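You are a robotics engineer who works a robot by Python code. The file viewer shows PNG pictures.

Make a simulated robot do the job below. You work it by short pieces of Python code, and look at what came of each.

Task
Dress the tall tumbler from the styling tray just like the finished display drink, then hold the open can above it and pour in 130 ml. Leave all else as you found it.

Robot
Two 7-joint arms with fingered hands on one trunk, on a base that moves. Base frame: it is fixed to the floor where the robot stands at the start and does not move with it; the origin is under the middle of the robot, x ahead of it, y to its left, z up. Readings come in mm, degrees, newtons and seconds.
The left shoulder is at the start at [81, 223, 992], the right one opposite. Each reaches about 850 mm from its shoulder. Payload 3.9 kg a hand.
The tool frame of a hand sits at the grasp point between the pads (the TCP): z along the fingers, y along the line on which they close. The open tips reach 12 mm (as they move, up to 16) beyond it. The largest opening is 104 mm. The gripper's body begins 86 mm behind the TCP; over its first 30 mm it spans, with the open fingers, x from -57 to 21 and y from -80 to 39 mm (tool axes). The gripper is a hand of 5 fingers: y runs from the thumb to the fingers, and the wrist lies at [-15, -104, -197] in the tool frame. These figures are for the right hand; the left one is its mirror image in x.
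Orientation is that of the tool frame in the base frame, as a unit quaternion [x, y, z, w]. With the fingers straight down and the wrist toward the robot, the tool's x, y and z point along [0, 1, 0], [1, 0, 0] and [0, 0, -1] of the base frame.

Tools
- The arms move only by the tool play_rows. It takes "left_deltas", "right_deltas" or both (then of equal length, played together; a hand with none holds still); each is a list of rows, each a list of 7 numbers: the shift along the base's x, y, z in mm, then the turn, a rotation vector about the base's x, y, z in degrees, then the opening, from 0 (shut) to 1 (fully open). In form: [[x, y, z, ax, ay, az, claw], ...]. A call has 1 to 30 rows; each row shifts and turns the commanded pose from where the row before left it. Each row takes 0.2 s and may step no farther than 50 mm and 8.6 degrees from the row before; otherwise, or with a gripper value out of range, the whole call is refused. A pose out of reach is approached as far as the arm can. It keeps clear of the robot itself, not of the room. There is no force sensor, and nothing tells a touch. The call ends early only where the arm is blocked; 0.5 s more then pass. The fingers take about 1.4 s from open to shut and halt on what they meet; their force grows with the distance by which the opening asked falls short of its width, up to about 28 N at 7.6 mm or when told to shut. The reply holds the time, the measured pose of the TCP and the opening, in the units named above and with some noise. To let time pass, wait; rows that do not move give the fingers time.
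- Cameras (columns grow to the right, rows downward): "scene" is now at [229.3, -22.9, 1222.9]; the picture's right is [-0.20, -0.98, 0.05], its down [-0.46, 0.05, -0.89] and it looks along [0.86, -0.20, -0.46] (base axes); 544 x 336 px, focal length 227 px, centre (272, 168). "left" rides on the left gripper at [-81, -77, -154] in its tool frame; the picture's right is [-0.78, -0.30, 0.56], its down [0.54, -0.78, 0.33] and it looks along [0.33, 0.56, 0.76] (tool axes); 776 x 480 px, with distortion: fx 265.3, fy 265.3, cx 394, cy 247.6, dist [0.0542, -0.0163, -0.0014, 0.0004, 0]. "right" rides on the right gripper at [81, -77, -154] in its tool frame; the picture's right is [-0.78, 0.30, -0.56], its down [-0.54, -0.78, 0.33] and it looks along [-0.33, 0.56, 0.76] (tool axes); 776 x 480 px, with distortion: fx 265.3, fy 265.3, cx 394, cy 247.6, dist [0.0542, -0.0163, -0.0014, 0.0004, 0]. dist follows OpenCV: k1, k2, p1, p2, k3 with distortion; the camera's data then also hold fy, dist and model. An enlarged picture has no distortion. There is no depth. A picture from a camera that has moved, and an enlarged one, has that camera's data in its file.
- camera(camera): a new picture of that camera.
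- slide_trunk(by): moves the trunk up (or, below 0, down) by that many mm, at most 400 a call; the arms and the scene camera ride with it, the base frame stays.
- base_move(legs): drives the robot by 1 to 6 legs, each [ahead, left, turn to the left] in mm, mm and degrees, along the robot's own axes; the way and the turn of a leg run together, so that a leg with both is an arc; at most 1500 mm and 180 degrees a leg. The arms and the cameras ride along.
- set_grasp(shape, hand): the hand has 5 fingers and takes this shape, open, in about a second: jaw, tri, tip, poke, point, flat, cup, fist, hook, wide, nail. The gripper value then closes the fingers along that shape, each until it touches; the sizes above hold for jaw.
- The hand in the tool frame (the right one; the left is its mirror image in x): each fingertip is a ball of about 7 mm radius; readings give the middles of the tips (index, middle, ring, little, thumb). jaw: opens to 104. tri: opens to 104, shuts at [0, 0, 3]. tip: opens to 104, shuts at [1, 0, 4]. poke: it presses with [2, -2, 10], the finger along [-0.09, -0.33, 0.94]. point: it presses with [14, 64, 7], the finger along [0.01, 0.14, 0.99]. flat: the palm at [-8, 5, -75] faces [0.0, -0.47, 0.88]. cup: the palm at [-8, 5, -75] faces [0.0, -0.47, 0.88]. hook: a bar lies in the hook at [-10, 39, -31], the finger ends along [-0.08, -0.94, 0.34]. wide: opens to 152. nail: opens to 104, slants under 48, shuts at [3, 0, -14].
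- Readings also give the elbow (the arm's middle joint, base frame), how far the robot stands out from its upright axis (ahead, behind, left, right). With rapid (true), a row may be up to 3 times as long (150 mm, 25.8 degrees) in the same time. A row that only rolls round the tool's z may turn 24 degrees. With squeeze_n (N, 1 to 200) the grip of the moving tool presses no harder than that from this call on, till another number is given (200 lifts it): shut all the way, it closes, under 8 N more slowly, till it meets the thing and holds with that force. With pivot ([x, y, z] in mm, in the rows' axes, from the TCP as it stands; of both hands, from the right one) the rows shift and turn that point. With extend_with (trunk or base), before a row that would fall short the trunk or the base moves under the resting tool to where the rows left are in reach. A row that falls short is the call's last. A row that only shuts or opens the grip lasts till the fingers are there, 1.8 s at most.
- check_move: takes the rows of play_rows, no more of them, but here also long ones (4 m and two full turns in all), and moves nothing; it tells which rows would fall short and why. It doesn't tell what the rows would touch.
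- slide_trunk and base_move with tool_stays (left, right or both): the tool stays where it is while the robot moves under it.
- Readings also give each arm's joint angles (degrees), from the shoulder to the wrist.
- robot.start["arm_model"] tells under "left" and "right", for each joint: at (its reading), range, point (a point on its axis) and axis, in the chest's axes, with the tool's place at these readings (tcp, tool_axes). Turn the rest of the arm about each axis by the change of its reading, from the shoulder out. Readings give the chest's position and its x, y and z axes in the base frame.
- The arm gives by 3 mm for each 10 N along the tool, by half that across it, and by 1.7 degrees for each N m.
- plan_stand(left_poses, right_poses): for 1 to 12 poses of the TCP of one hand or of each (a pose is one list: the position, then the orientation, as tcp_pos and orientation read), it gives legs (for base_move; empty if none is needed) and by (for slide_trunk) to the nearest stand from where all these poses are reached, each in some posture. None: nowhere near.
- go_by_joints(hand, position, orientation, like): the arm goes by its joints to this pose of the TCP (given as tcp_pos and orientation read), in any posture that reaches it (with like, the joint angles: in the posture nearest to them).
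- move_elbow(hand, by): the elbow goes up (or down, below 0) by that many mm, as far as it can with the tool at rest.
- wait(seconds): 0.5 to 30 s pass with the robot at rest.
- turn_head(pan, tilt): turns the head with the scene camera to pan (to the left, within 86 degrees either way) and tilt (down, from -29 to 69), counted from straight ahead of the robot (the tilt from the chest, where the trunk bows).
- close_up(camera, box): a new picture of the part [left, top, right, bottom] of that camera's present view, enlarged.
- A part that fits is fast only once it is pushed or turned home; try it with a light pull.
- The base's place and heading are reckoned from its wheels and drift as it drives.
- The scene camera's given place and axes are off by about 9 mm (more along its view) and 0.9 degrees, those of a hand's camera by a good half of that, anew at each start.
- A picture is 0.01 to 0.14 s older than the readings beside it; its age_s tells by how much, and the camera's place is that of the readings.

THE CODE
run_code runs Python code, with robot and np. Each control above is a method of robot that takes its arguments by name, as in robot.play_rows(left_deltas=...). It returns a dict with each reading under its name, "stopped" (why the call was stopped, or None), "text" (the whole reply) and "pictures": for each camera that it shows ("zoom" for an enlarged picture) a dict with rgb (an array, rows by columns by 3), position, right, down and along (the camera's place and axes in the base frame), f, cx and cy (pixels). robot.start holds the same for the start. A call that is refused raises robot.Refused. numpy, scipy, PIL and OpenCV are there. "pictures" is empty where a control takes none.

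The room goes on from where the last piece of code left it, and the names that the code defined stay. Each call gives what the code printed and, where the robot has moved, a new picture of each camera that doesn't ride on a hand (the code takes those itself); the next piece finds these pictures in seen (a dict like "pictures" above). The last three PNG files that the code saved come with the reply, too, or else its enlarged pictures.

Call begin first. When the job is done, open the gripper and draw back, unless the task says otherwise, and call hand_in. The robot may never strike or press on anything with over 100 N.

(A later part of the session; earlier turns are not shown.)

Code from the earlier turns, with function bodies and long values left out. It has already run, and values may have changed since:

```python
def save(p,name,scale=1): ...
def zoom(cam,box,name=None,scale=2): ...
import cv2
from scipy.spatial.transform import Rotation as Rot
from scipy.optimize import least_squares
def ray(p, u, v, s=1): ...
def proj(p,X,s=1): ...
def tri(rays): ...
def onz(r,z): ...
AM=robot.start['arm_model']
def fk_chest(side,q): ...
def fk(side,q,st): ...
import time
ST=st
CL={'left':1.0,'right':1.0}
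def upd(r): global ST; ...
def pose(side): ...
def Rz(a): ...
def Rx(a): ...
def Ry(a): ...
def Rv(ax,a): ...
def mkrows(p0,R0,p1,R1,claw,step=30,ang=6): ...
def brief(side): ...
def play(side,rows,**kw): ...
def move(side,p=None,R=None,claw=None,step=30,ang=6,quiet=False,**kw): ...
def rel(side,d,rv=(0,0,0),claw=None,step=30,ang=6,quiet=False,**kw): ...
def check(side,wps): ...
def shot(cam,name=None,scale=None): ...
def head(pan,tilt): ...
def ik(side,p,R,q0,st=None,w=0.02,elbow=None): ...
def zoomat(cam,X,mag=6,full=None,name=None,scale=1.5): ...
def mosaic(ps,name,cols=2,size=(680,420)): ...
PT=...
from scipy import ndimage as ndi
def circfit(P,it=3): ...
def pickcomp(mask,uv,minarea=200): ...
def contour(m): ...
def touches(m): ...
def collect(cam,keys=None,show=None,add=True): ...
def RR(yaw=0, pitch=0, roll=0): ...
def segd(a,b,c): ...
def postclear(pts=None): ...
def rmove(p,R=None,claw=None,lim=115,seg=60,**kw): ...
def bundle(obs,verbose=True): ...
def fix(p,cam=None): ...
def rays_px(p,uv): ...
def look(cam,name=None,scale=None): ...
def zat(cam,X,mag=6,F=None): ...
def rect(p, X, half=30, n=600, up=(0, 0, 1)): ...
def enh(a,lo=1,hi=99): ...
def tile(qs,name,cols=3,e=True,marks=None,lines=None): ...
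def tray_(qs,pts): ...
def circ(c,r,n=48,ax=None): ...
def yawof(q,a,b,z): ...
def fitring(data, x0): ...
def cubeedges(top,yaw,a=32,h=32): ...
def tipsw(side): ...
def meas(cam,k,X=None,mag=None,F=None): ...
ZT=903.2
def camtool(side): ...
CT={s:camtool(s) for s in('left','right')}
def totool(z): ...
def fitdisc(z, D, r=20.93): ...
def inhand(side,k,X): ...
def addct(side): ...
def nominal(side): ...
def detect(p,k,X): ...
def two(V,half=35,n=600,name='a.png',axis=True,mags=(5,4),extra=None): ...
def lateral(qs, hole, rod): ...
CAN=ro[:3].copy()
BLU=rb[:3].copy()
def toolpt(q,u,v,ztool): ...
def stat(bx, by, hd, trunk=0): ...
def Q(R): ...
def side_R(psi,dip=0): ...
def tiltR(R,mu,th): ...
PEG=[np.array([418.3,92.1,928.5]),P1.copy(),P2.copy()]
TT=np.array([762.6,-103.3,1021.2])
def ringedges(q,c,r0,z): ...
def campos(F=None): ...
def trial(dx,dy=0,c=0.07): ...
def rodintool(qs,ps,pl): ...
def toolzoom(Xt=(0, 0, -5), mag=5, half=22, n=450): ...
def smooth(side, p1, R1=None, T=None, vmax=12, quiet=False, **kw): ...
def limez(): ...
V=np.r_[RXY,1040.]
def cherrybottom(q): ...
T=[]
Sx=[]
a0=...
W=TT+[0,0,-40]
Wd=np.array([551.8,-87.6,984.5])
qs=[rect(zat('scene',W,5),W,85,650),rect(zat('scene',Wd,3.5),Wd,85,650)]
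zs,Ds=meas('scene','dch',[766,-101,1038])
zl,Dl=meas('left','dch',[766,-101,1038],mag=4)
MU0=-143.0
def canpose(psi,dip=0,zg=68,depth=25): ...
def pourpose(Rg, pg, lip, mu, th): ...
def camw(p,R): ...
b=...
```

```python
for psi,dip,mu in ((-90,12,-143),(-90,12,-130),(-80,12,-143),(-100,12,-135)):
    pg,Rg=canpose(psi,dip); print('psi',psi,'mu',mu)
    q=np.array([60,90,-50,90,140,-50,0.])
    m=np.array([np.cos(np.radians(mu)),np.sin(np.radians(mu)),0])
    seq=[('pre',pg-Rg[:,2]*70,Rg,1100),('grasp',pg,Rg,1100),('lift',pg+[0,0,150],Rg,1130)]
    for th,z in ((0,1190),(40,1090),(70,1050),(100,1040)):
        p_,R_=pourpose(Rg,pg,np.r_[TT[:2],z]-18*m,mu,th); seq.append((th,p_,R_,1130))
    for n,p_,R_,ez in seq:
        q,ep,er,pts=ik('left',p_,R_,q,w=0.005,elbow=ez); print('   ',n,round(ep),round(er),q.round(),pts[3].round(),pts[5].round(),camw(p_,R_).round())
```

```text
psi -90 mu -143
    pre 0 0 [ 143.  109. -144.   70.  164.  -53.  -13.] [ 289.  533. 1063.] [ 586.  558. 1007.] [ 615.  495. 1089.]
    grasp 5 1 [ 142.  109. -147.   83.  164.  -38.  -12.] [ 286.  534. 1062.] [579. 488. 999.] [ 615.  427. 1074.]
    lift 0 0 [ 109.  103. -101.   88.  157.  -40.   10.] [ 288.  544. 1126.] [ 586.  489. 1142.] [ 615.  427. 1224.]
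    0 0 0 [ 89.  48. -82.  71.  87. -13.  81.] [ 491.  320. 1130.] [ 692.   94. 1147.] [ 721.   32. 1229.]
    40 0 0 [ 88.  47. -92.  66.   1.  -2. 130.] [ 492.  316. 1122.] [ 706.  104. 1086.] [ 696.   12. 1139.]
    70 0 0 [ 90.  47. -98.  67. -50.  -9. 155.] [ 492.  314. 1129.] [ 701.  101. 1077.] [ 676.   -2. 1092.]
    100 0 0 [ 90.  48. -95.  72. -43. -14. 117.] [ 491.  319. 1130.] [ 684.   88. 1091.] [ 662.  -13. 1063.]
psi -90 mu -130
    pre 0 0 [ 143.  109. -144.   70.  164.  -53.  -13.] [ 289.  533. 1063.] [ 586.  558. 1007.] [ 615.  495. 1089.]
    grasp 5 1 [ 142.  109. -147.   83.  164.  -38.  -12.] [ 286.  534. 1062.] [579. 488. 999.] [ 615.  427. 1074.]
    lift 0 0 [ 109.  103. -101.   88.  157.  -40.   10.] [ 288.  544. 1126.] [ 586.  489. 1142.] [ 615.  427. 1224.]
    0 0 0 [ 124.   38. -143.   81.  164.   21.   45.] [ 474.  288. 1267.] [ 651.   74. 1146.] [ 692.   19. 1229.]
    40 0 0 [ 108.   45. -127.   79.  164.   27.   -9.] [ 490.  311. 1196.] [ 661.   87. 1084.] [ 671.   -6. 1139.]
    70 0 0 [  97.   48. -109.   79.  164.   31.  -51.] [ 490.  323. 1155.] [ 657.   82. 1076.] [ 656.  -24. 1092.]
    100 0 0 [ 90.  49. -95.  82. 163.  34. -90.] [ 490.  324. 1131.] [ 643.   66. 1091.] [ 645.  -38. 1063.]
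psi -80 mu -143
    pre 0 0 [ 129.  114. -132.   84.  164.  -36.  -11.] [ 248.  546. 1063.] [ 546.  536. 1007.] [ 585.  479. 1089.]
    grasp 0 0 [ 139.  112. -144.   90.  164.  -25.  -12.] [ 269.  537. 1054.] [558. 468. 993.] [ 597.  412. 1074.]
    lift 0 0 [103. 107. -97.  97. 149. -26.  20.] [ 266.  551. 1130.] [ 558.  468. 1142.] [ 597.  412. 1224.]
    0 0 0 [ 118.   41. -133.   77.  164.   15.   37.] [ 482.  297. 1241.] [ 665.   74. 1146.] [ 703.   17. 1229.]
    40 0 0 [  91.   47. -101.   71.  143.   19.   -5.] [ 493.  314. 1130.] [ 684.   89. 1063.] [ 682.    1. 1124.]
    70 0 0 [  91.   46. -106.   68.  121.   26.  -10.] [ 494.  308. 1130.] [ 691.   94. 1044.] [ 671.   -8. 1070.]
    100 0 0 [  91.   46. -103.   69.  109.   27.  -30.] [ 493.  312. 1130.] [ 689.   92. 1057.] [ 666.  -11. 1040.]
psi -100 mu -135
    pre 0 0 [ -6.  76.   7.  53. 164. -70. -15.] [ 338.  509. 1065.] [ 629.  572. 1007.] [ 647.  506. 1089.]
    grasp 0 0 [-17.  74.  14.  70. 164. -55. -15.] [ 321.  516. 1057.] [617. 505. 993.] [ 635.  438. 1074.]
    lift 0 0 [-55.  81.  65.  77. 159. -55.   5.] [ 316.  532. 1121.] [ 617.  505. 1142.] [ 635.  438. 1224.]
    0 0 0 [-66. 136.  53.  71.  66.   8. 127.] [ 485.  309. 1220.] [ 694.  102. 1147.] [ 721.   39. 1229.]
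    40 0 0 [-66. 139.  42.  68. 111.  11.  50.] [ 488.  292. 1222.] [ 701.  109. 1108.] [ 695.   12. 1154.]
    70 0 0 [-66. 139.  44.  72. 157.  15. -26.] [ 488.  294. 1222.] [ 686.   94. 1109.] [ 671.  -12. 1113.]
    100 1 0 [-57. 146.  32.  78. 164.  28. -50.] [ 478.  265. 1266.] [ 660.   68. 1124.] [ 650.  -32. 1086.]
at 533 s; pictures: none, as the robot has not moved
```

```python
RNG=np.array(AM['left']['range'])
def dik(q,p,R,s,ez=1110,it=6):
    q=q.copy()
    for _ in range(it):
        C=np.array(s['chest axes']).T; c=np.array(s['chest position'])
        pp,RR_,pts,axs=fk_chest('left',q); pp=C@pp+c; RR_=C@RR_; pts=pts@C.T+c; axs=axs@C.T
        J=np.r_[np.cross(axs,pp-pts).T,200*axs.T]
        e=np.r_[p-pp,200*Rot.from_matrix(R@RR_.T).as_rotvec()]
        Ji=J.T@np.linalg.inv(J@J.T+4*np.eye(6))
        Je=np.cross(axs,pts[3]-pts)[:,2]; Je[3:]=0
        m1=q-RNG[:,0]; m2=RNG[:,1]-q
        g=np.radians(0.15*(np.maximum(0,25-m1)-np.maximum(0,25-m2)))+Je*(ez-pts[3][2])*2e-6
        q=np.clip(q+np.degrees(Ji@e+(np.eye(7)-Ji@J)@g),RNG[:,0],RNG[:,1])
    return q,np.linalg.norm(e),pts
def plan(b,psi,dip,mu,verbose=False):
    s=stat(*b); pg,Rg=canpose(psi,dip,depth=18)
    q,ep,er,pts=ik('left',pg,Rg,[85,50,-70,80,120,-40,0],st=s,w=0.005,elbow=1110)
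    m=np.array([np.cos(np.radians(mu)),np.sin(np.radians(mu)),0])
    seq=[(pg,Rg),(pg+[0,0,160],Rg)]+[pourpose(Rg,pg,np.r_[TT[:2],z]-k*m,mu,th) for th,z,k in ((0,1195,70),(45,1100,35),(70,1050,18),(100,1040,18))]
    worst=1e9; ez=1e9; err=0; step=0; j6=1e9; out=[]
    for (p0,R0),(p1,R1) in zip(seq[:-1],seq[1:]):
        rv=Rot.from_matrix(R1@R0.T).as_rotvec(); n=int(max(np.linalg.norm(p1-p0)/40,np.degrees(np.linalg.norm(rv))/8))+1
        for i in range(1,n+1):
            qn,e,pts=dik(q,p0+(p1-p0)*i/n,Rot.from_rotvec(rv*i/n).as_matrix()@R0,s,it=4)
            step=max(step,np.abs(qn-q).max()); q=qn; err=max(err,e); worst=min(worst,np.minimum(q-RNG[:,0],RNG[:,1]-q).min()); ez=min(ez,pts[3][2]); j6=min(j6,abs(q[5]))
        if verbose: print(q.round(),pts[3].round(),pts[5].round(),camw(p1,R1).round())
    return round(worst),round(j6),round(step),round(err,1),round(ez)
t0=time.time(); res=[]
for b in ((40,100,0,0),(40,100,0,60),(40,80,-12,0),(40,80,-12,60)):
    for psi in (-80,-95):
        for dip in (20,32):
            for mu in (-143,-128,-113):
                res.append((b,psi,dip,mu,plan(b,psi,dip,mu)))
print(time.time()-t0)
for r in sorted([r for r in res if r[4][3]<2],key=lambda r:-min(r[4][0],r[4][1]*1.2))[:12]: print(r)
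```

```text
19.147655248641968
((40, 80, -12, 60), -80, 32, -128, (30, 22, 11, np.float64(0.0), 1107))
((40, 80, -12, 60), -80, 32, -113, (25, 22, 16, np.float64(0.0), 1117))
((40, 80, -12, 0), -80, 32, -128, (24, 21, 11, np.float64(0.0), 1119))
((40, 80, -12, 0), -80, 32, -113, (24, 21, 18, np.float64(0.1), 1119))
((40, 80, -12, 0), -80, 32, -143, (24, 17, 21, np.float64(0.0), 1110))
((40, 80, -12, 60), -95, 32, -128, (20, 30, 11, np.float64(0.0), 1121))
((40, 80, -12, 60), -95, 32, -113, (20, 30, 15, np.float64(0.0), 1121))
((40, 80, -12, 60), -80, 32, -143, (14, 21, 24, np.float64(0.3), 1067))
((40, 80, -12, 0), -95, 32, -128, (12, 23, 13, np.float64(0.1), 1113))
((40, 80, -12, 0), -95, 32, -113, (12, 22, 17, np.float64(0.1), 1113))
((40, 80, -12, 0), -80, 20, -113, (11, 15, 36, np.float64(0.1), 1093))
((40, 80, -12, 60), -80, 20, -128, (9, 14, 21, np.float64(0.0), 1104))
at 533 s; pictures: none, as the robot has not moved
```

```python
print(plan((40,80,-12,60),-85,30,-125,True))
smooth('left',[560,60,1180],RR(-55,10),vmax=25)
x,y,h=ST['robot x, y, heading']; d=Rz(-h)@np.array([40-x,82-y,0])
upd(robot.base_move(legs=[[float(d[0]),float(d[1]),0]])); print(ST['robot x, y, heading'],ST['stopped'],postclear(),ST['right_tcp_pos'])
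upd(robot.base_move(legs=[[0,0,float(-12-ST['robot x, y, heading'][2])]])); print(ST['robot x, y, heading'],ST['stopped'],postclear(),ST['right_tcp_pos']); brief('left')
upd(robot.turn_head(pan=15,tilt=35))
FS=look('scene')
z,D=meas('scene','dch',F=FS); print(PT['dch'],onz(D['ray'],PT['dch'][2]),D['r'],D['e'])
z,D=meas('scene','dch',[766,-101,1040.3],F=FS); print(onz(D['ray'],1040.3),D['r'],D['e'])
pts=PEG
qs=[rect(zat('scene',P,6,FS),P,20,400) for i,P in enumerate(pts)]+[rect(zat('scene',P,6,FS),P,50,400) for P in (CAN,BLU,TT)]
tile(qs,'a.png',cols=3,marks=pts,lines=[circ(TT,35.1),circ(CAN,24.7),circ(BLU,24.7)])
```

```text
[ 94.  73. -82.  84. 121. -39.  37.] [ 290.  570. 1159.] [ 572.  471. 1208.] [ 608.  389. 1267.]
[ 93.  15. -80.  51.  51. -39. 107.] [ 442.  292. 1164.] [ 657.   83. 1207.] [ 717.   17. 1266.]
[ 88.  13. -89.  57.  10. -44. 107.] [ 441.  280. 1133.] [ 628.   42. 1125.] [ 668.  -54. 1152.]
[ 86.  10. -95.  56.  -8. -49. 104.] [ 439.  264. 1119.] [ 612.   19. 1075.] [ 648.  -82. 1076.]
[  88.    8. -104.   56.  -22.  -53.   93.] [ 439.  253. 1129.] [ 605.    9. 1060.] [ 646.  -85. 1030.]
(28, 25, 12, np.float64(0.0), 1119)
left t 535.0 tcp [ 560.    58.8 1180.5] q [0.95, 0.299, 0.024, 0.082] w 33.9 elbow [447.9, 412.1, 1170.5] J [93.7, 64.9, -49.3, 112.5, 88.3, -84.8, 22.8] stop None
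[41.2, 81.2, -29.8] None (365, 393) [110.2, -291.3, 1181.1]
[40.8, 82.9, -12.1] None (283, 313) [222.0, -253.8, 1180.5]
left t 537.9 tcp [ 534.5  243.9 1180.2] q [0.892, 0.443, 0.037, 0.077] w 33.9 elbow [321.6, 547.1, 1171.0] J [93.8, 64.8, -49.2, 112.4, 88.3, -84.8, 22.8] stop None
[ 551.7  -87.6 1043.7] [ 552.1  -87.9 1043.7] 11.65012151142509 0.2824577417506361
[ 764.7 -101.2 1040.3] 11.838069023835907 0.3881794634834583
at 539 s; pictures: scene, a.png
```

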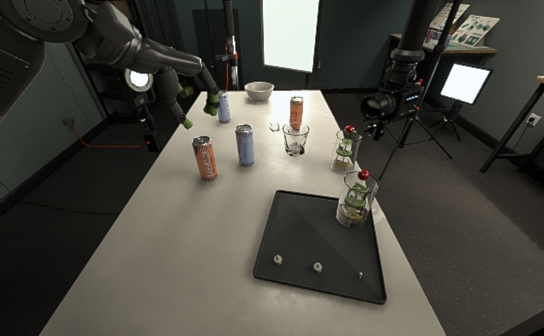

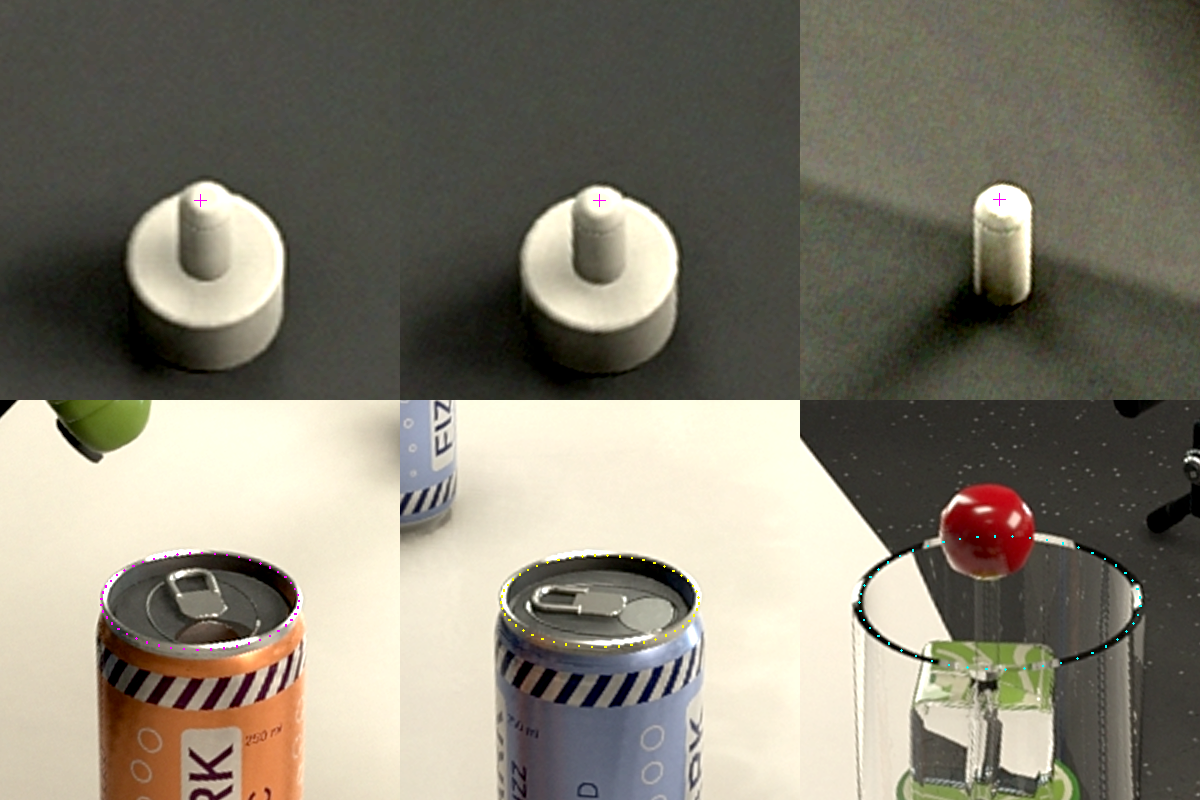

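```python
DISP=np.array([552,-87.8])
def lipat(mu,z,s=-8,lat=19):
    m=np.array([np.cos(np.radians(mu)),np.sin(np.radians(mu)),0]); n=np.array([m[1],-m[0],0])
    return np.r_[TT[:2],z]+s*m+lat*n
def plan2(psi,dip,mu,verbose=False,ez=1130):
    s=ST; pg,Rg=canpose(psi,dip,depth=16)
    q,ep,er,pts=ik('left',pg,Rg,[85,60,-70,80,120,-40,0],st=s,w=0.005,elbow=1110)
    if verbose: print(q.round(),pts[3].round(),pts[5].round())
    seq=[(pg,Rg),(pg+[0,0,160],Rg)]+[pourpose(Rg,pg,lipat(mu,z,k),mu,th) for th,z,k in ((0,1195,-70),(45,1110,-20),(70,1058,-8),(100,1055,-8))]
    worst=1e9; err=0; step=0; j6=1e9; cw=cc=1e9
    for (p0,R0),(p1,R1) in zip(seq[:-1],seq[1:]):
        rv=Rot.from_matrix(R1@R0.T).as_rotvec(); n=int(max(np.linalg.norm(p1-p0)/40,np.degrees(np.linalg.norm(rv))/8))+1
        for i in range(1,n+1):
            qn,e,pts=dik(q,p0+(p1-p0)*i/n,Rot.from_rotvec(rv*i/n).as_matrix()@R0,s,ez=ez,it=4)
            step=max(step,np.abs(qn-q).max()); q=qn; err=max(err,e); worst=min(worst,np.minimum(q-RNG[:,0],RNG[:,1]-q).min()); j6=min(j6,abs(q[5]))
        cw=min(cw,np.linalg.norm(pts[5][:2]-DISP)); cc=min(cc,np.linalg.norm(camw(p1,R1)[:2]-DISP))
        if verbose: print(q.round(),pts[3].round(),pts[5].round(),camw(p1,R1).round())
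    return round(worst),round(j6),round(step),round(float(err),1),round(cw),round(cc),int(q[3])
for psi in (-75,-85,-95):
    for dip in (22,30):
        for mu in (-135,-145,-155):
            print(psi,dip,mu,plan2(psi,dip,mu))
```

```text
-75 22 -135 (17, 7, 28, 0.3, 164, 90, 58)
-75 22 -145 (0, 1, 25, 39.0, 198, 113, 49)
-75 22 -155 (0, 3, 205, 1009.7, 127, 138, 67)
-75 30 -135 (35, 17, 10, 0.0, 139, 83, 57)
-75 30 -145 (33, 17, 14, 0.0, 174, 99, 50)
-75 30 -155 (0, 2, 258, 1311.6, 206, 121, 38)
-85 22 -135 (10, 13, 17, 0.0, 163, 87, 62)
-85 22 -145 (8, 4, 27, 2.2, 198, 111, 54)
-85 22 -155 (0, 12, 277, 1125.5, 365, 137, 63)
-85 30 -135 (28, 25, 12, 0.0, 140, 82, 61)
-85 30 -145 (8, 15, 28, 4.1, 174, 100, 56)
-85 30 -155 (0, 25, 344, 1341.8, 560, 123, 2)
-95 22 -135 (6, 10, 27, 0.3, 156, 83, 63)
-95 22 -145 (0, 8, 344, 1336.4, 388, 107, 2)
-95 22 -155 (0, 11, 230, 1339.0, 365, 134, 2)
-95 30 -135 (17, 20, 16, 0.0, 133, 78, 62)
-95 30 -145 (0, 25, 319, 1345.3, 370, 97, 2)
-95 30 -155 (0, 3, 209, 956.9, 274, 120, 69)
at 539 s; pictures: none, as the robot has not moved
```

```python
print(plan2(-78,30,-142,True))
upd(robot.set_grasp(shape='jaw',hand='left')); CL['left']=1.0
PSI,DIP,MU=-78,30,-142
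pg,Rg=canpose(PSI,DIP,zg=64,depth=16); print(pg)
Rv0=side_R(PSI,55)
mouth=CAN+12*np.array([np.cos(np.radians(MU0)),np.sin(np.radians(MU0)),0])
pv=np.r_[mouth[:2]+[-8,-6],1290]-Rv0@CT['left'][0]; print(pv)
check('left',[(pv,Rv0)])
smooth('left',pv,Rv0,vmax=22,squeeze_n=200); upd(robot.wait(seconds=0.5))
z=zat('left',mouth,6); q=rect(z,mouth,30,700,up=(1,0,0))
a=q['rgb'].astype(float); q2=dict(q); q2['rgb']=np.clip(255*(a/90)**0.7,0,255).astype(np.uint8)
tile([q,q2],'a.png',cols=2,e=False)
```

```text
[ 69.  73. -78.  88. 120. -16.  31.] [ 281.  574. 1110.] [ 554.  457. 1049.]
[ 92.  74. -79.  90. 105. -35.  55.] [ 281.  577. 1155.] [ 554.  457. 1209.] [ 600.  380. 1268.]
[ 94.  12. -76.  38.  76. -33.  74.] [ 438.  275. 1164.] [ 687.  107. 1208.] [ 734.   31. 1267.]
[ 86.  15. -83.  56.   6. -28. 105.] [ 437.  296. 1118.] [ 640.   70. 1119.] [ 657.  -30. 1154.]
[ 81.  14. -84.  56. -30. -31. 114.] [ 432.  291. 1087.] [ 628.   61. 1062.] [ 637.  -45. 1073.]
[ 84.  14. -94.  55. -54. -36. 117.] [ 435.  289. 1103.] [ 628.   61. 1052.] [ 638.  -44. 1033.]
(35, 18, 13, 0.0, 167, 95, 55)
[693.2 304.  959.2]
[ 751.5  296.7 1119.6]
every row is in reach
left fingertips at the last pose, as now bent (base frame): [[809.0, 303.0, 1122.0], [806.0, 315.0, 1110.0], [802.0, 331.0, 1103.0], [793.0, 353.0, 1109.0], [694.0, 284.0, 1118.0]]
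left t 544.7 tcp [ 751.9  297.9 1120.7] q [0.601, 0.74, -0.191, 0.234] w 95.2 elbow [373.8, 498.2, 1139.4] J [85.5, 52.9, -52.6, 71.4, 74.6, -68.6, 49.1] stop None
at 546 s; pictures: scene, a.png
```

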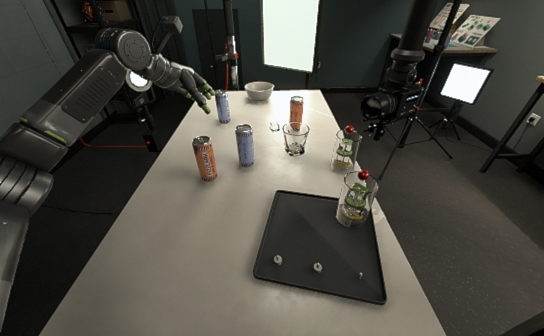

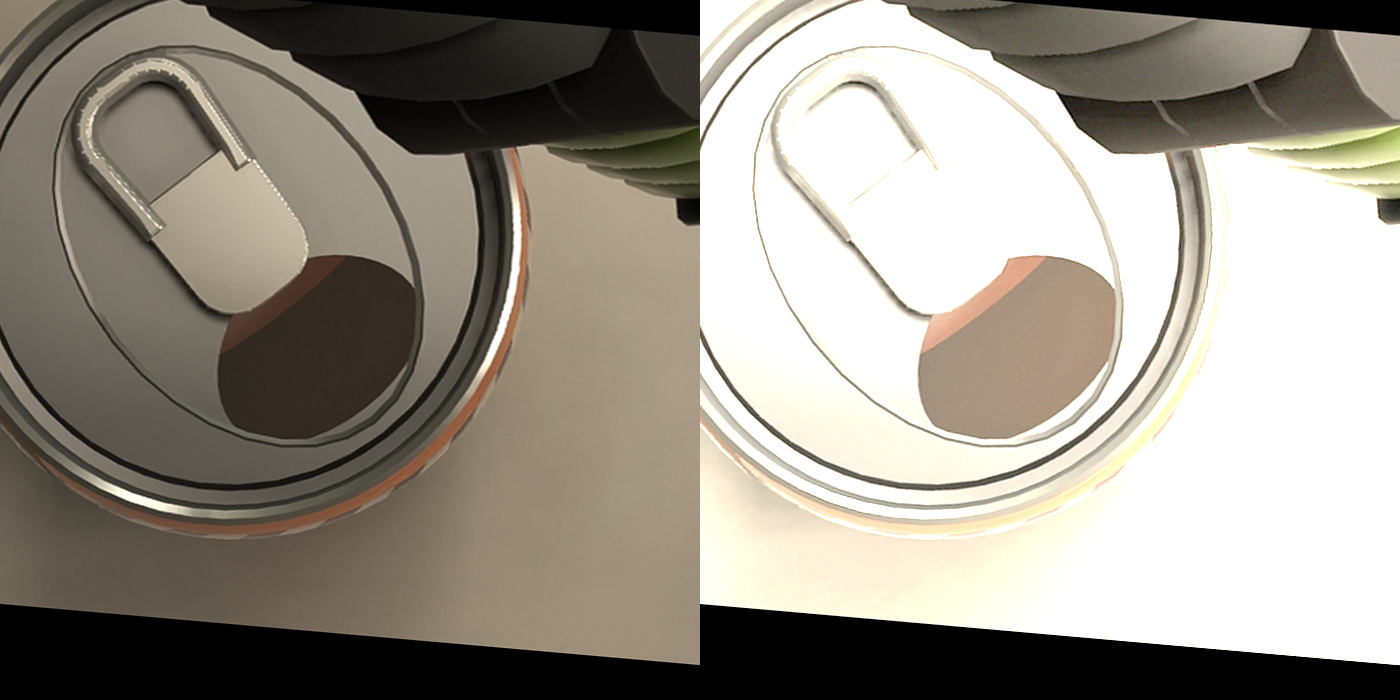

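```python
zr_=1035.0; zl_=1031.0
rimpts=np.array([onz(ray(q,u,v),zr_)[:2] for u,v in [(0,412),(100,490),(240,519),(380,480),(470,395),(516,270),(514,190)]])
c,r,e=circfit(rimpts,1); print(c,r,e)
a=q['rgb'].astype(float); g=a.mean(2); m=((a[...,0]-a[...,2])/(g+1)>0.27); m=pickcomp(ndi.binary_opening(m,iterations=3),np.array([316,348.]),3000)
cc=contour(m); P=np.array([onz(ray(q,u,v),zl_)[:2] for u,v in cc])-c
cen=onz(ray(q,*np.array(ndi.center_of_mass(m))[::-1]),zl_)[:2]-c; az=np.arctan2(cen[1],cen[0]); print(cen,np.linalg.norm(cen),np.degrees(az))
u=np.array([np.cos(az),np.sin(az)]); v=np.array([-u[1],u[0]]); print((P@u).min(),(P@u).max(),(P@v).min(),(P@v).max())
d=onz(ray(q,316,348),zl_)-onz(ray(q,118,75),1034); print(np.degrees(np.arctan2(d[1],d[0])))
pre=pg-75*np.array([np.cos(np.radians(PSI)),np.sin(np.radians(PSI)),0])
check('left',[(pre+[0,0,170],Rg),(pre,Rg),(pg,Rg)])
smooth('left',pre+[0,0,170],Rg,vmax=22)
```

```text
[690.9 320.8] 24.889876883316543 0.12257115785869983
[-9.9 -7.5] 12.392113277297845 -142.77592183106412
5.60977692379802 19.040008328217173 -9.814102782578 9.843126473357927
-144.01944691261588
every row is in reach
left fingertips at the last pose, as now bent (base frame): [[751.0, 311.0, 963.0], [750.0, 317.0, 947.0], [748.0, 329.0, 935.0], [741.0, 352.0, 931.0], [636.0, 289.0, 958.0]]
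left t 550.8 tcp [ 677.9  376.  1128.4] q [0.544, 0.673, -0.315, 0.39] w 95.2 elbow [257.4, 588.3, 1119.9] J [59.6, 77.3, -37.8, 85.9, 108.0, -46.7, 43.2] stop None
at 551 s; pictures: scene
```

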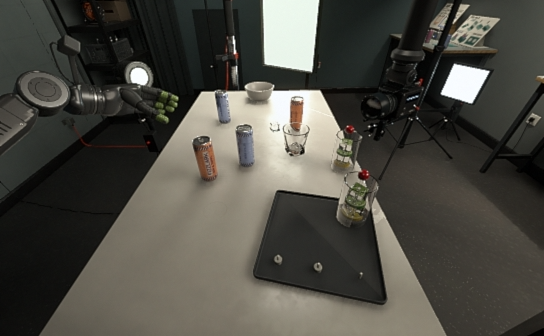

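```python
MU0=-143.3
smooth('left',pre+[0,0,70],Rg,vmax=18)
smooth('left',pre,Rg,vmax=14); upd(robot.wait(seconds=0.5))
FL=look('left'); FS=look('scene')
W=CAN-[0,0,55]
qs=[rect(zat('left',W,1.6,FL),W,85,650),rect(zat('scene',W+[0,30,0],3,FS),W+[0,30,0],130,650)]
tile(qs,'a.png',cols=2,e=False,lines=[circ(CAN,24.8),circ(np.r_[CAN[:2],ZT+6],26)])
```

```text
left t 555.1 tcp [ 677.8  378.3 1029.4] q [0.544, 0.674, -0.313, 0.39] w 95.2 elbow [244.8, 591.0, 1106.7] J [45.6, 78.3, -40.2, 86.3, 118.0, -32.9, 29.9] stop None
left t 557.3 tcp [679.4 375.5 959.5] q [0.546, 0.673, -0.318, 0.386] w 95.2 elbow [248.0, 586.6, 1083.0] J [38.4, 75.2, -41.0, 83.0, 126.9, -27.9, 16.7] stop None
at 559 s; pictures: scene, a.png
```

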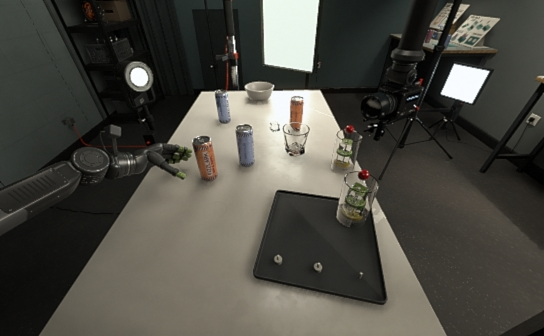

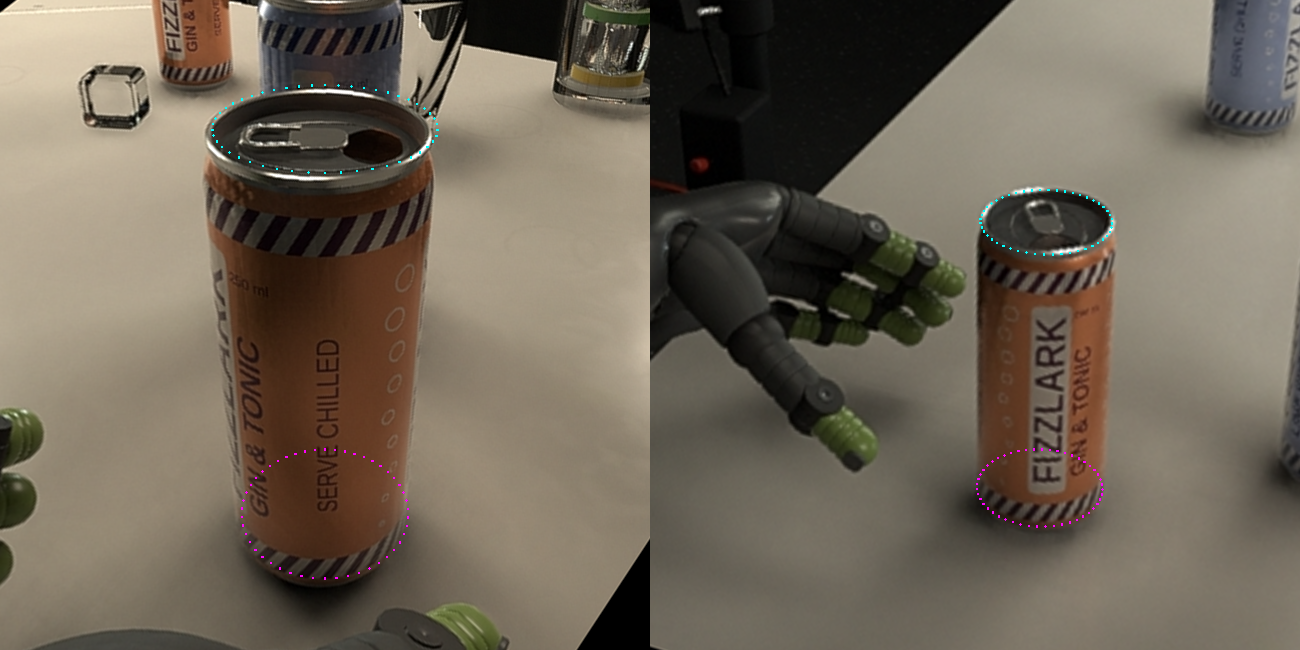

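```python
CANL=np.array([691.0,319.0,1034.5])
pg2=pg+np.r_[CANL[:2]-CAN[:2],0]
smooth('left',pg2,Rg,vmax=10); upd(robot.wait(seconds=0.5))
play('left',[[0,0,0,0,0,0,0.68]]); upd(robot.wait(seconds=0.5)); print(ST['left_fingertips'])
FL=look('left'); FS=look('scene')
qs=[rect(zat('left',W,1.3,FL),W,85,650),rect(zat('scene',W+[0,20,0],4,FS),W+[0,20,0],95,650)]
tile(qs,'a.png',cols=2,e=False,lines=[circ(CAN,24.8)])
```

```text
left t 563.9 tcp [693.1 304.  958.5] q [0.545, 0.673, -0.313, 0.39] w 95.2 elbow [273.9, 569.9, 1073.1] J [48.8, 70.1, -51.6, 88.1, 104.8, -21.7, 39.4] stop None
[[-5.9, 42.1, 4.1], [10.7, 41.8, 3.8], [26.9, 43.2, 0.1], [43.0, 45.2, -13.3], [-0.6, -43.1, 2.7]]
at 567 s; pictures: scene, a.png
```

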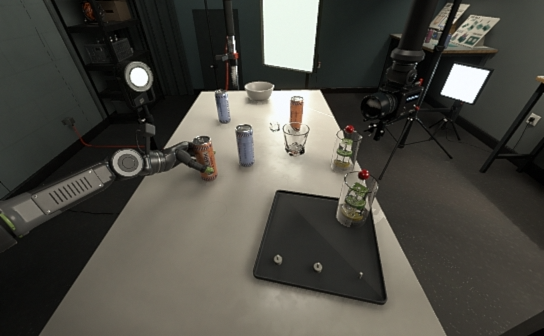

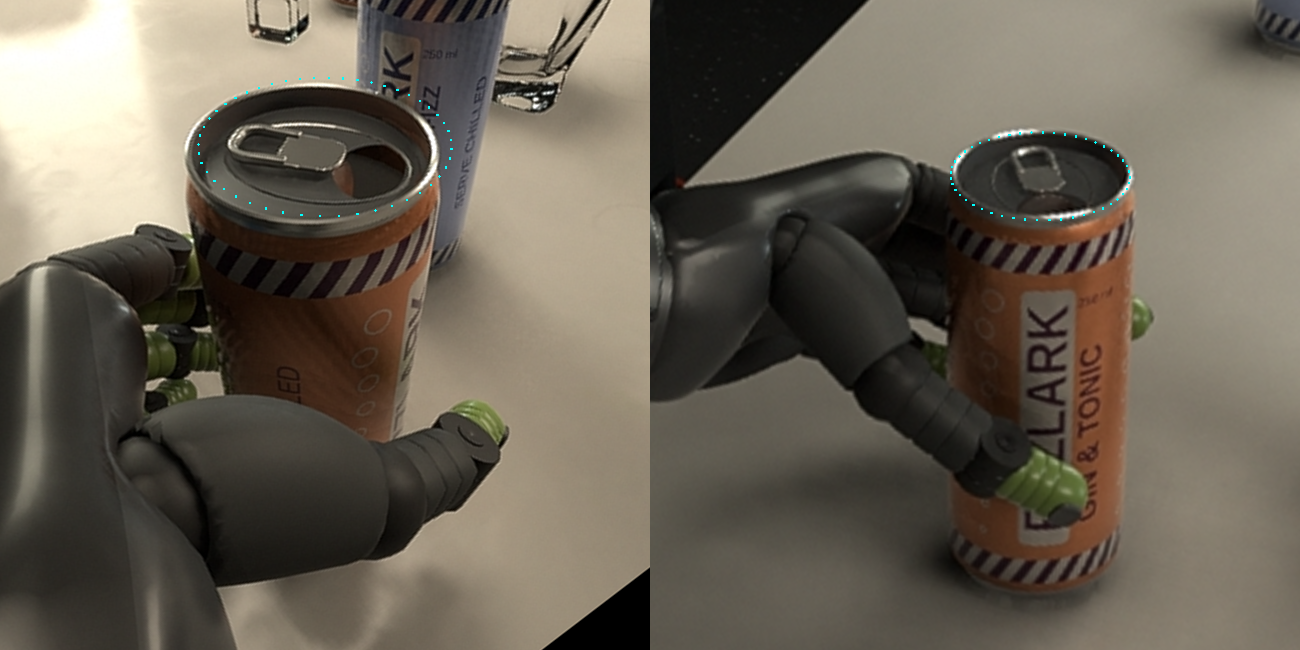

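```python
p,R=pose('left'); rel('left',R@[0,1.5,0],quiet=True)
play('left',[[0,0,0,0,0,0,0.0]],squeeze_n=7); upd(robot.wait(seconds=0.5)); print(ST['left_grip_width'],ST['left_fingertips'])
FL=look('left'); FS=look('scene')
qa=[rect(zat('left',W,1.3,FL),W,85,500),rect(zat('scene',W+[0,20,0],4,FS),W+[0,20,0],95,500)]
play('left',[[0,0,0,0,0,0,0.0]],squeeze_n=16); upd(robot.wait(seconds=1)); print(ST['left_grip_width'],ST['left_fingertips'])
FL=look('left'); FS=look('scene')
qb=[rect(zat('left',W,1.3,FL),W,85,500),rect(zat('scene',W+[0,20,0],4,FS),W+[0,20,0],95,500)]
tile(qa+qb,'a.png',cols=2,e=False,lines=[circ(CAN,24.8),circ(np.r_[CAN[:2],ZT+6],26)])
```

```text
33.9 [[-6.5, 18.8, 4.0], [11.1, 24.8, 4.4], [28.1, 26.6, -0.2], [42.9, 17.5, -12.2], [-1.0, -30.3, 3.0]]
28.4 [[-7.1, 12.2, 3.6], [9.8, 19.8, 3.5], [28.3, 25.3, 0.3], [42.9, 18.5, -11.5], [-1.2, -24.4, 2.1]]
at 572 s; pictures: scene, a.png
```

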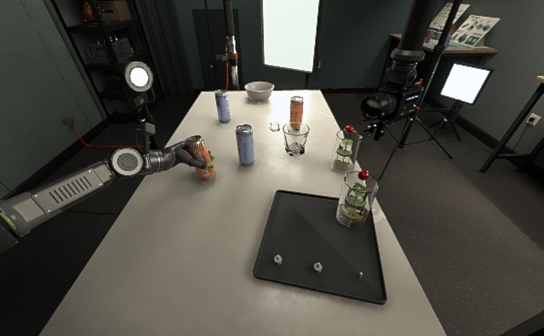

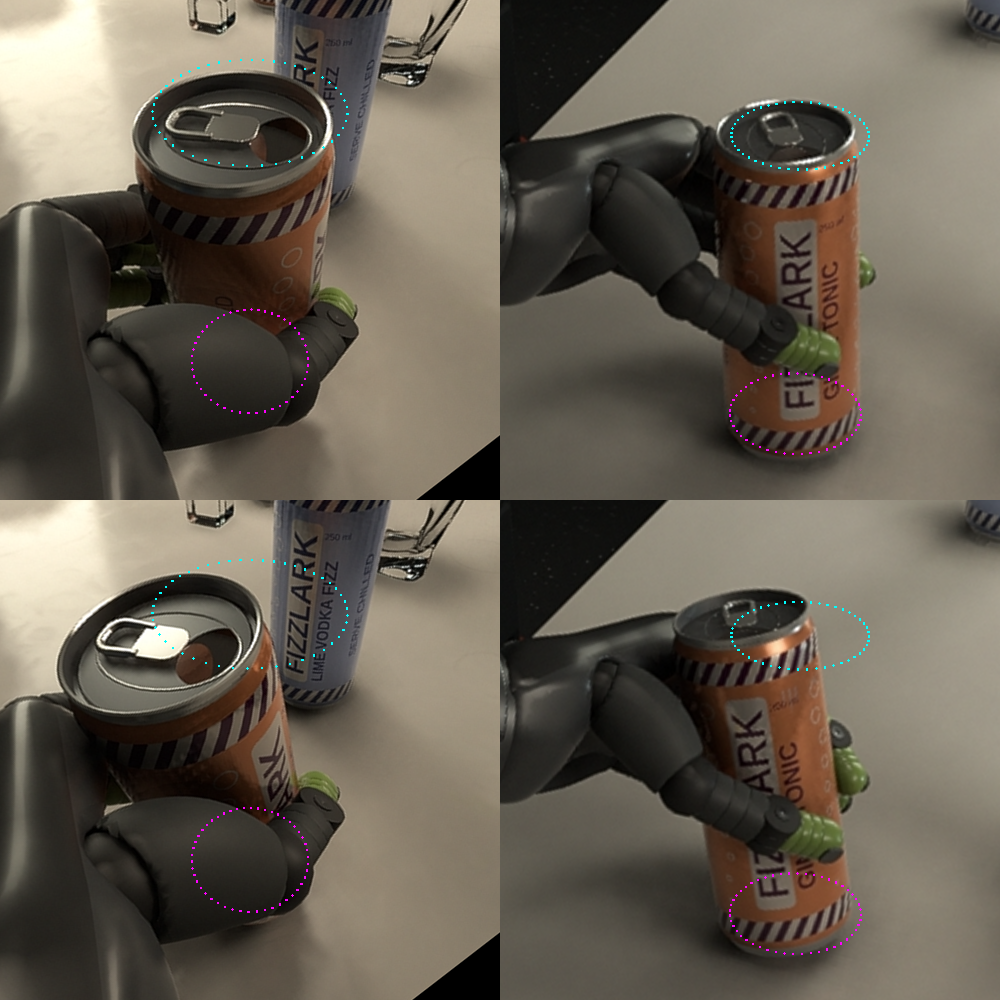

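```python
rel('left',[0,0,12],step=3); print(ST['left_grip_width'],ST['left_fingertips'])
A1=toolzoom((-55,5,-58),2.6,45,450)
upd(robot.wait(seconds=3)); print(ST['left_grip_width'],ST['left_fingertips'])
A2=toolzoom((-55,5,-58),2.6,45,450)
print(np.abs(A1['rgb'].astype(float)-A2['rgb']).mean())
FL=look('left'); FS=look('scene')
Wt=CAN+[2,20,0]
qs=[rect(zat('left',Wt,2.2,FL),Wt,45,700),rect(zat('scene',W+[0,10,10],5,FS),W+[0,10,10],80,700)]
tile(qs,'a.png',cols=2); tile([A1,A2],'b.png',cols=2)
```

```text
left t 573.5 tcp [694.5 307.3 969.2] q [0.544, 0.673, -0.313, 0.391] w 28.3 elbow [273.3, 572.4, 1075.4] J [50.0, 70.6, -51.3, 88.3, 104.2, -23.0, 40.8] stop None
28.3 [[-5.4, 12.3, 1.7], [10.6, 19.6, 4.3], [28.3, 25.3, 0.3], [43.1, 19.5, -11.5], [0.1, -23.5, 1.6]]
27.3 [[-5.7, 12.1, 2.4], [11.0, 19.6, 3.8], [26.9, 24.6, -0.1], [42.7, 18.6, -13.1], [0.1, -23.5, 1.6]]
4.9918946502057615
at 576 s; pictures: scene, a.png, b.png
```

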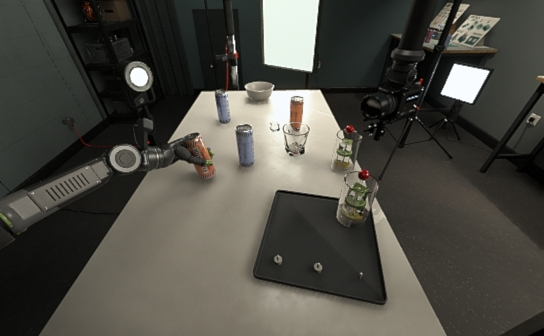

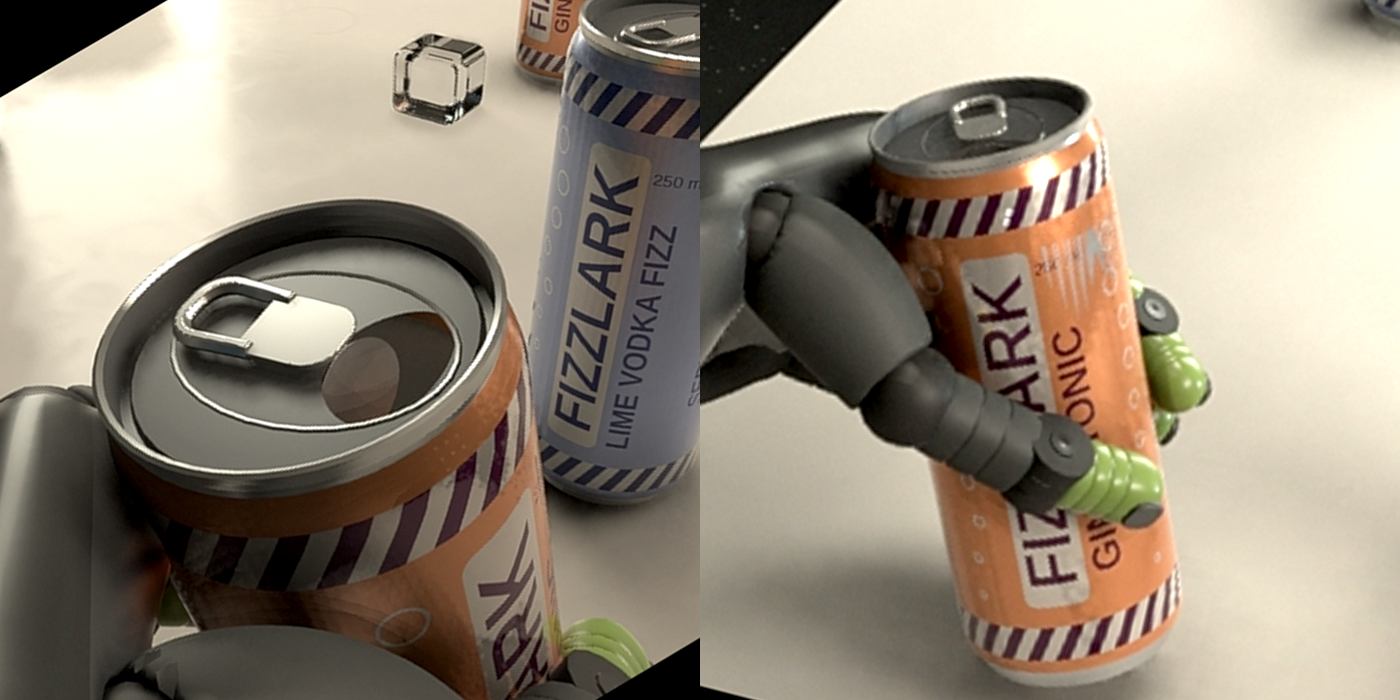

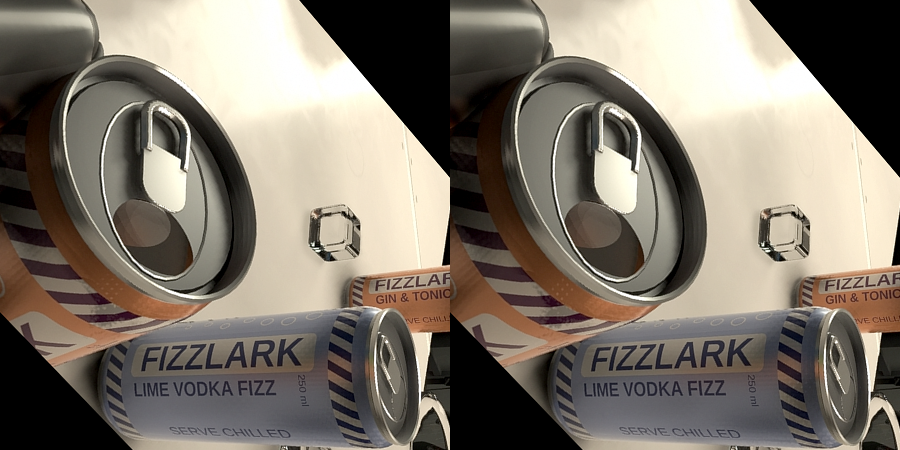

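```python
def fitcan(rims,sils,x0,rr=24.9,rb=26.2):
    def ax(x): return Rot.from_rotvec([x[3],x[4],0]).apply([0,0,1])
    def f(x):
        a=ax(x); e=[]
        for q,pts,w in rims:
            n=q['rgb'].shape[0]
            for u,v in pts:
                o,d=ray(q,u%n,v%n); P=o+d*((x[:3]-o)@a)/(d@a); rad=P-x[:3]; r=np.linalg.norm(rad); t=np.cross(a,rad/r); nn=np.cross(t,d); nn/=np.linalg.norm(nn)
                e.append(w*(r-rr)*abs(nn@rad/r))
        for q,pts,w in sils:
            n=q['rgb'].shape[0]
            for u,v in pts:
                o,d=ray(q,u%n,v%n); nn=np.cross(d,a); nn/=np.linalg.norm(nn); e.append(w*(abs((o-x[:3])@nn)-rb))
        return e
    s=least_squares(f,x0); return s.x[:3],ax(s.x),np.round(s.fun,1)
rimL=[(96,385),(125,300),(200,241),(340,203),(450,226),(500,300),(470,375),(380,445),(270,473),(170,465),(115,425)]
cL,aL,e=fitcan([(qs[0],rimL,1)],[(qs[0],[(532,400),(562,620)],1)],np.r_[Wt,0,0]); print('left',cL,np.degrees(aL),e)
cS,aS,e=fitcan([(qs[1],[(872,137),(930,95),(1030,78),(1089,100),(1070,132),(990,160),(910,166)],1)],[(qs[1],[(1112,180),(1180,580),(955,610),(930,460)],1)],np.r_[Wt,0,0]); print('scene',cS,np.degrees(aS),e)
def onplane(q,u,v,c,a,dz=0):
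    o,d=ray(q,u,v); return o+d*((c+a*dz-o)@a)/(d@a)
nose=onplane(qs[0],385,368,cL,aL,-4)-cL; print(nose,np.linalg.norm(nose+4*aL))
tabd=onplane(qs[0],345,345,cL,aL,-2.5)-onplane(qs[0],180,308,cL,aL,-1); 
def canframe(a,m):
    m=m-a*(m@a); m/=np.linalg.norm(m); return np.c_[m,np.cross(a,m),a]
Fw=canframe(aL,nose); print(Fw[:,0],canframe(aL,tabd)[:,0]); print(np.degrees(np.arctan2(Fw[1,0],Fw[0,0])),np.degrees(np.arctan2(tabd[1],tabd[0])))
def canlines(c,F):
    t=np.linspace(0,2*np.pi,24)
    return [circ(c,24.9,48,F),circ(c-126*F[:,2],26.2,48,F),c+np.c_[12.4+6.7*np.cos(t),9.8*np.sin(t),-4+0*t]@F.T]
tile(qs,'a.png',cols=2,lines=canlines(cL,Fw))
```

```text
left [ 691.5  345.5 1043.5] [ 3.  12.2 55.9] [-0.   0.4  0.3 -0.2 -0.6 -0.2 -0.   0.2 -0.1 -0.  -0.4  0.4  0.2]
scene [ 541.9  270.  1111.2] [-34.8 -11.9  44. ] [ 2.7  3.4  4.8  4.8 -1.3 -9.2 -5.1 -5.2 -0.9  1.9 -4.8]
[-11.   -6.5  -2.1] 12.313273359568932
[-0.9 -0.5  0.1] [-0.8 -0.6  0.2]
-152.14424164466428 -144.35675014630266
at 576 s; pictures: a.png
```

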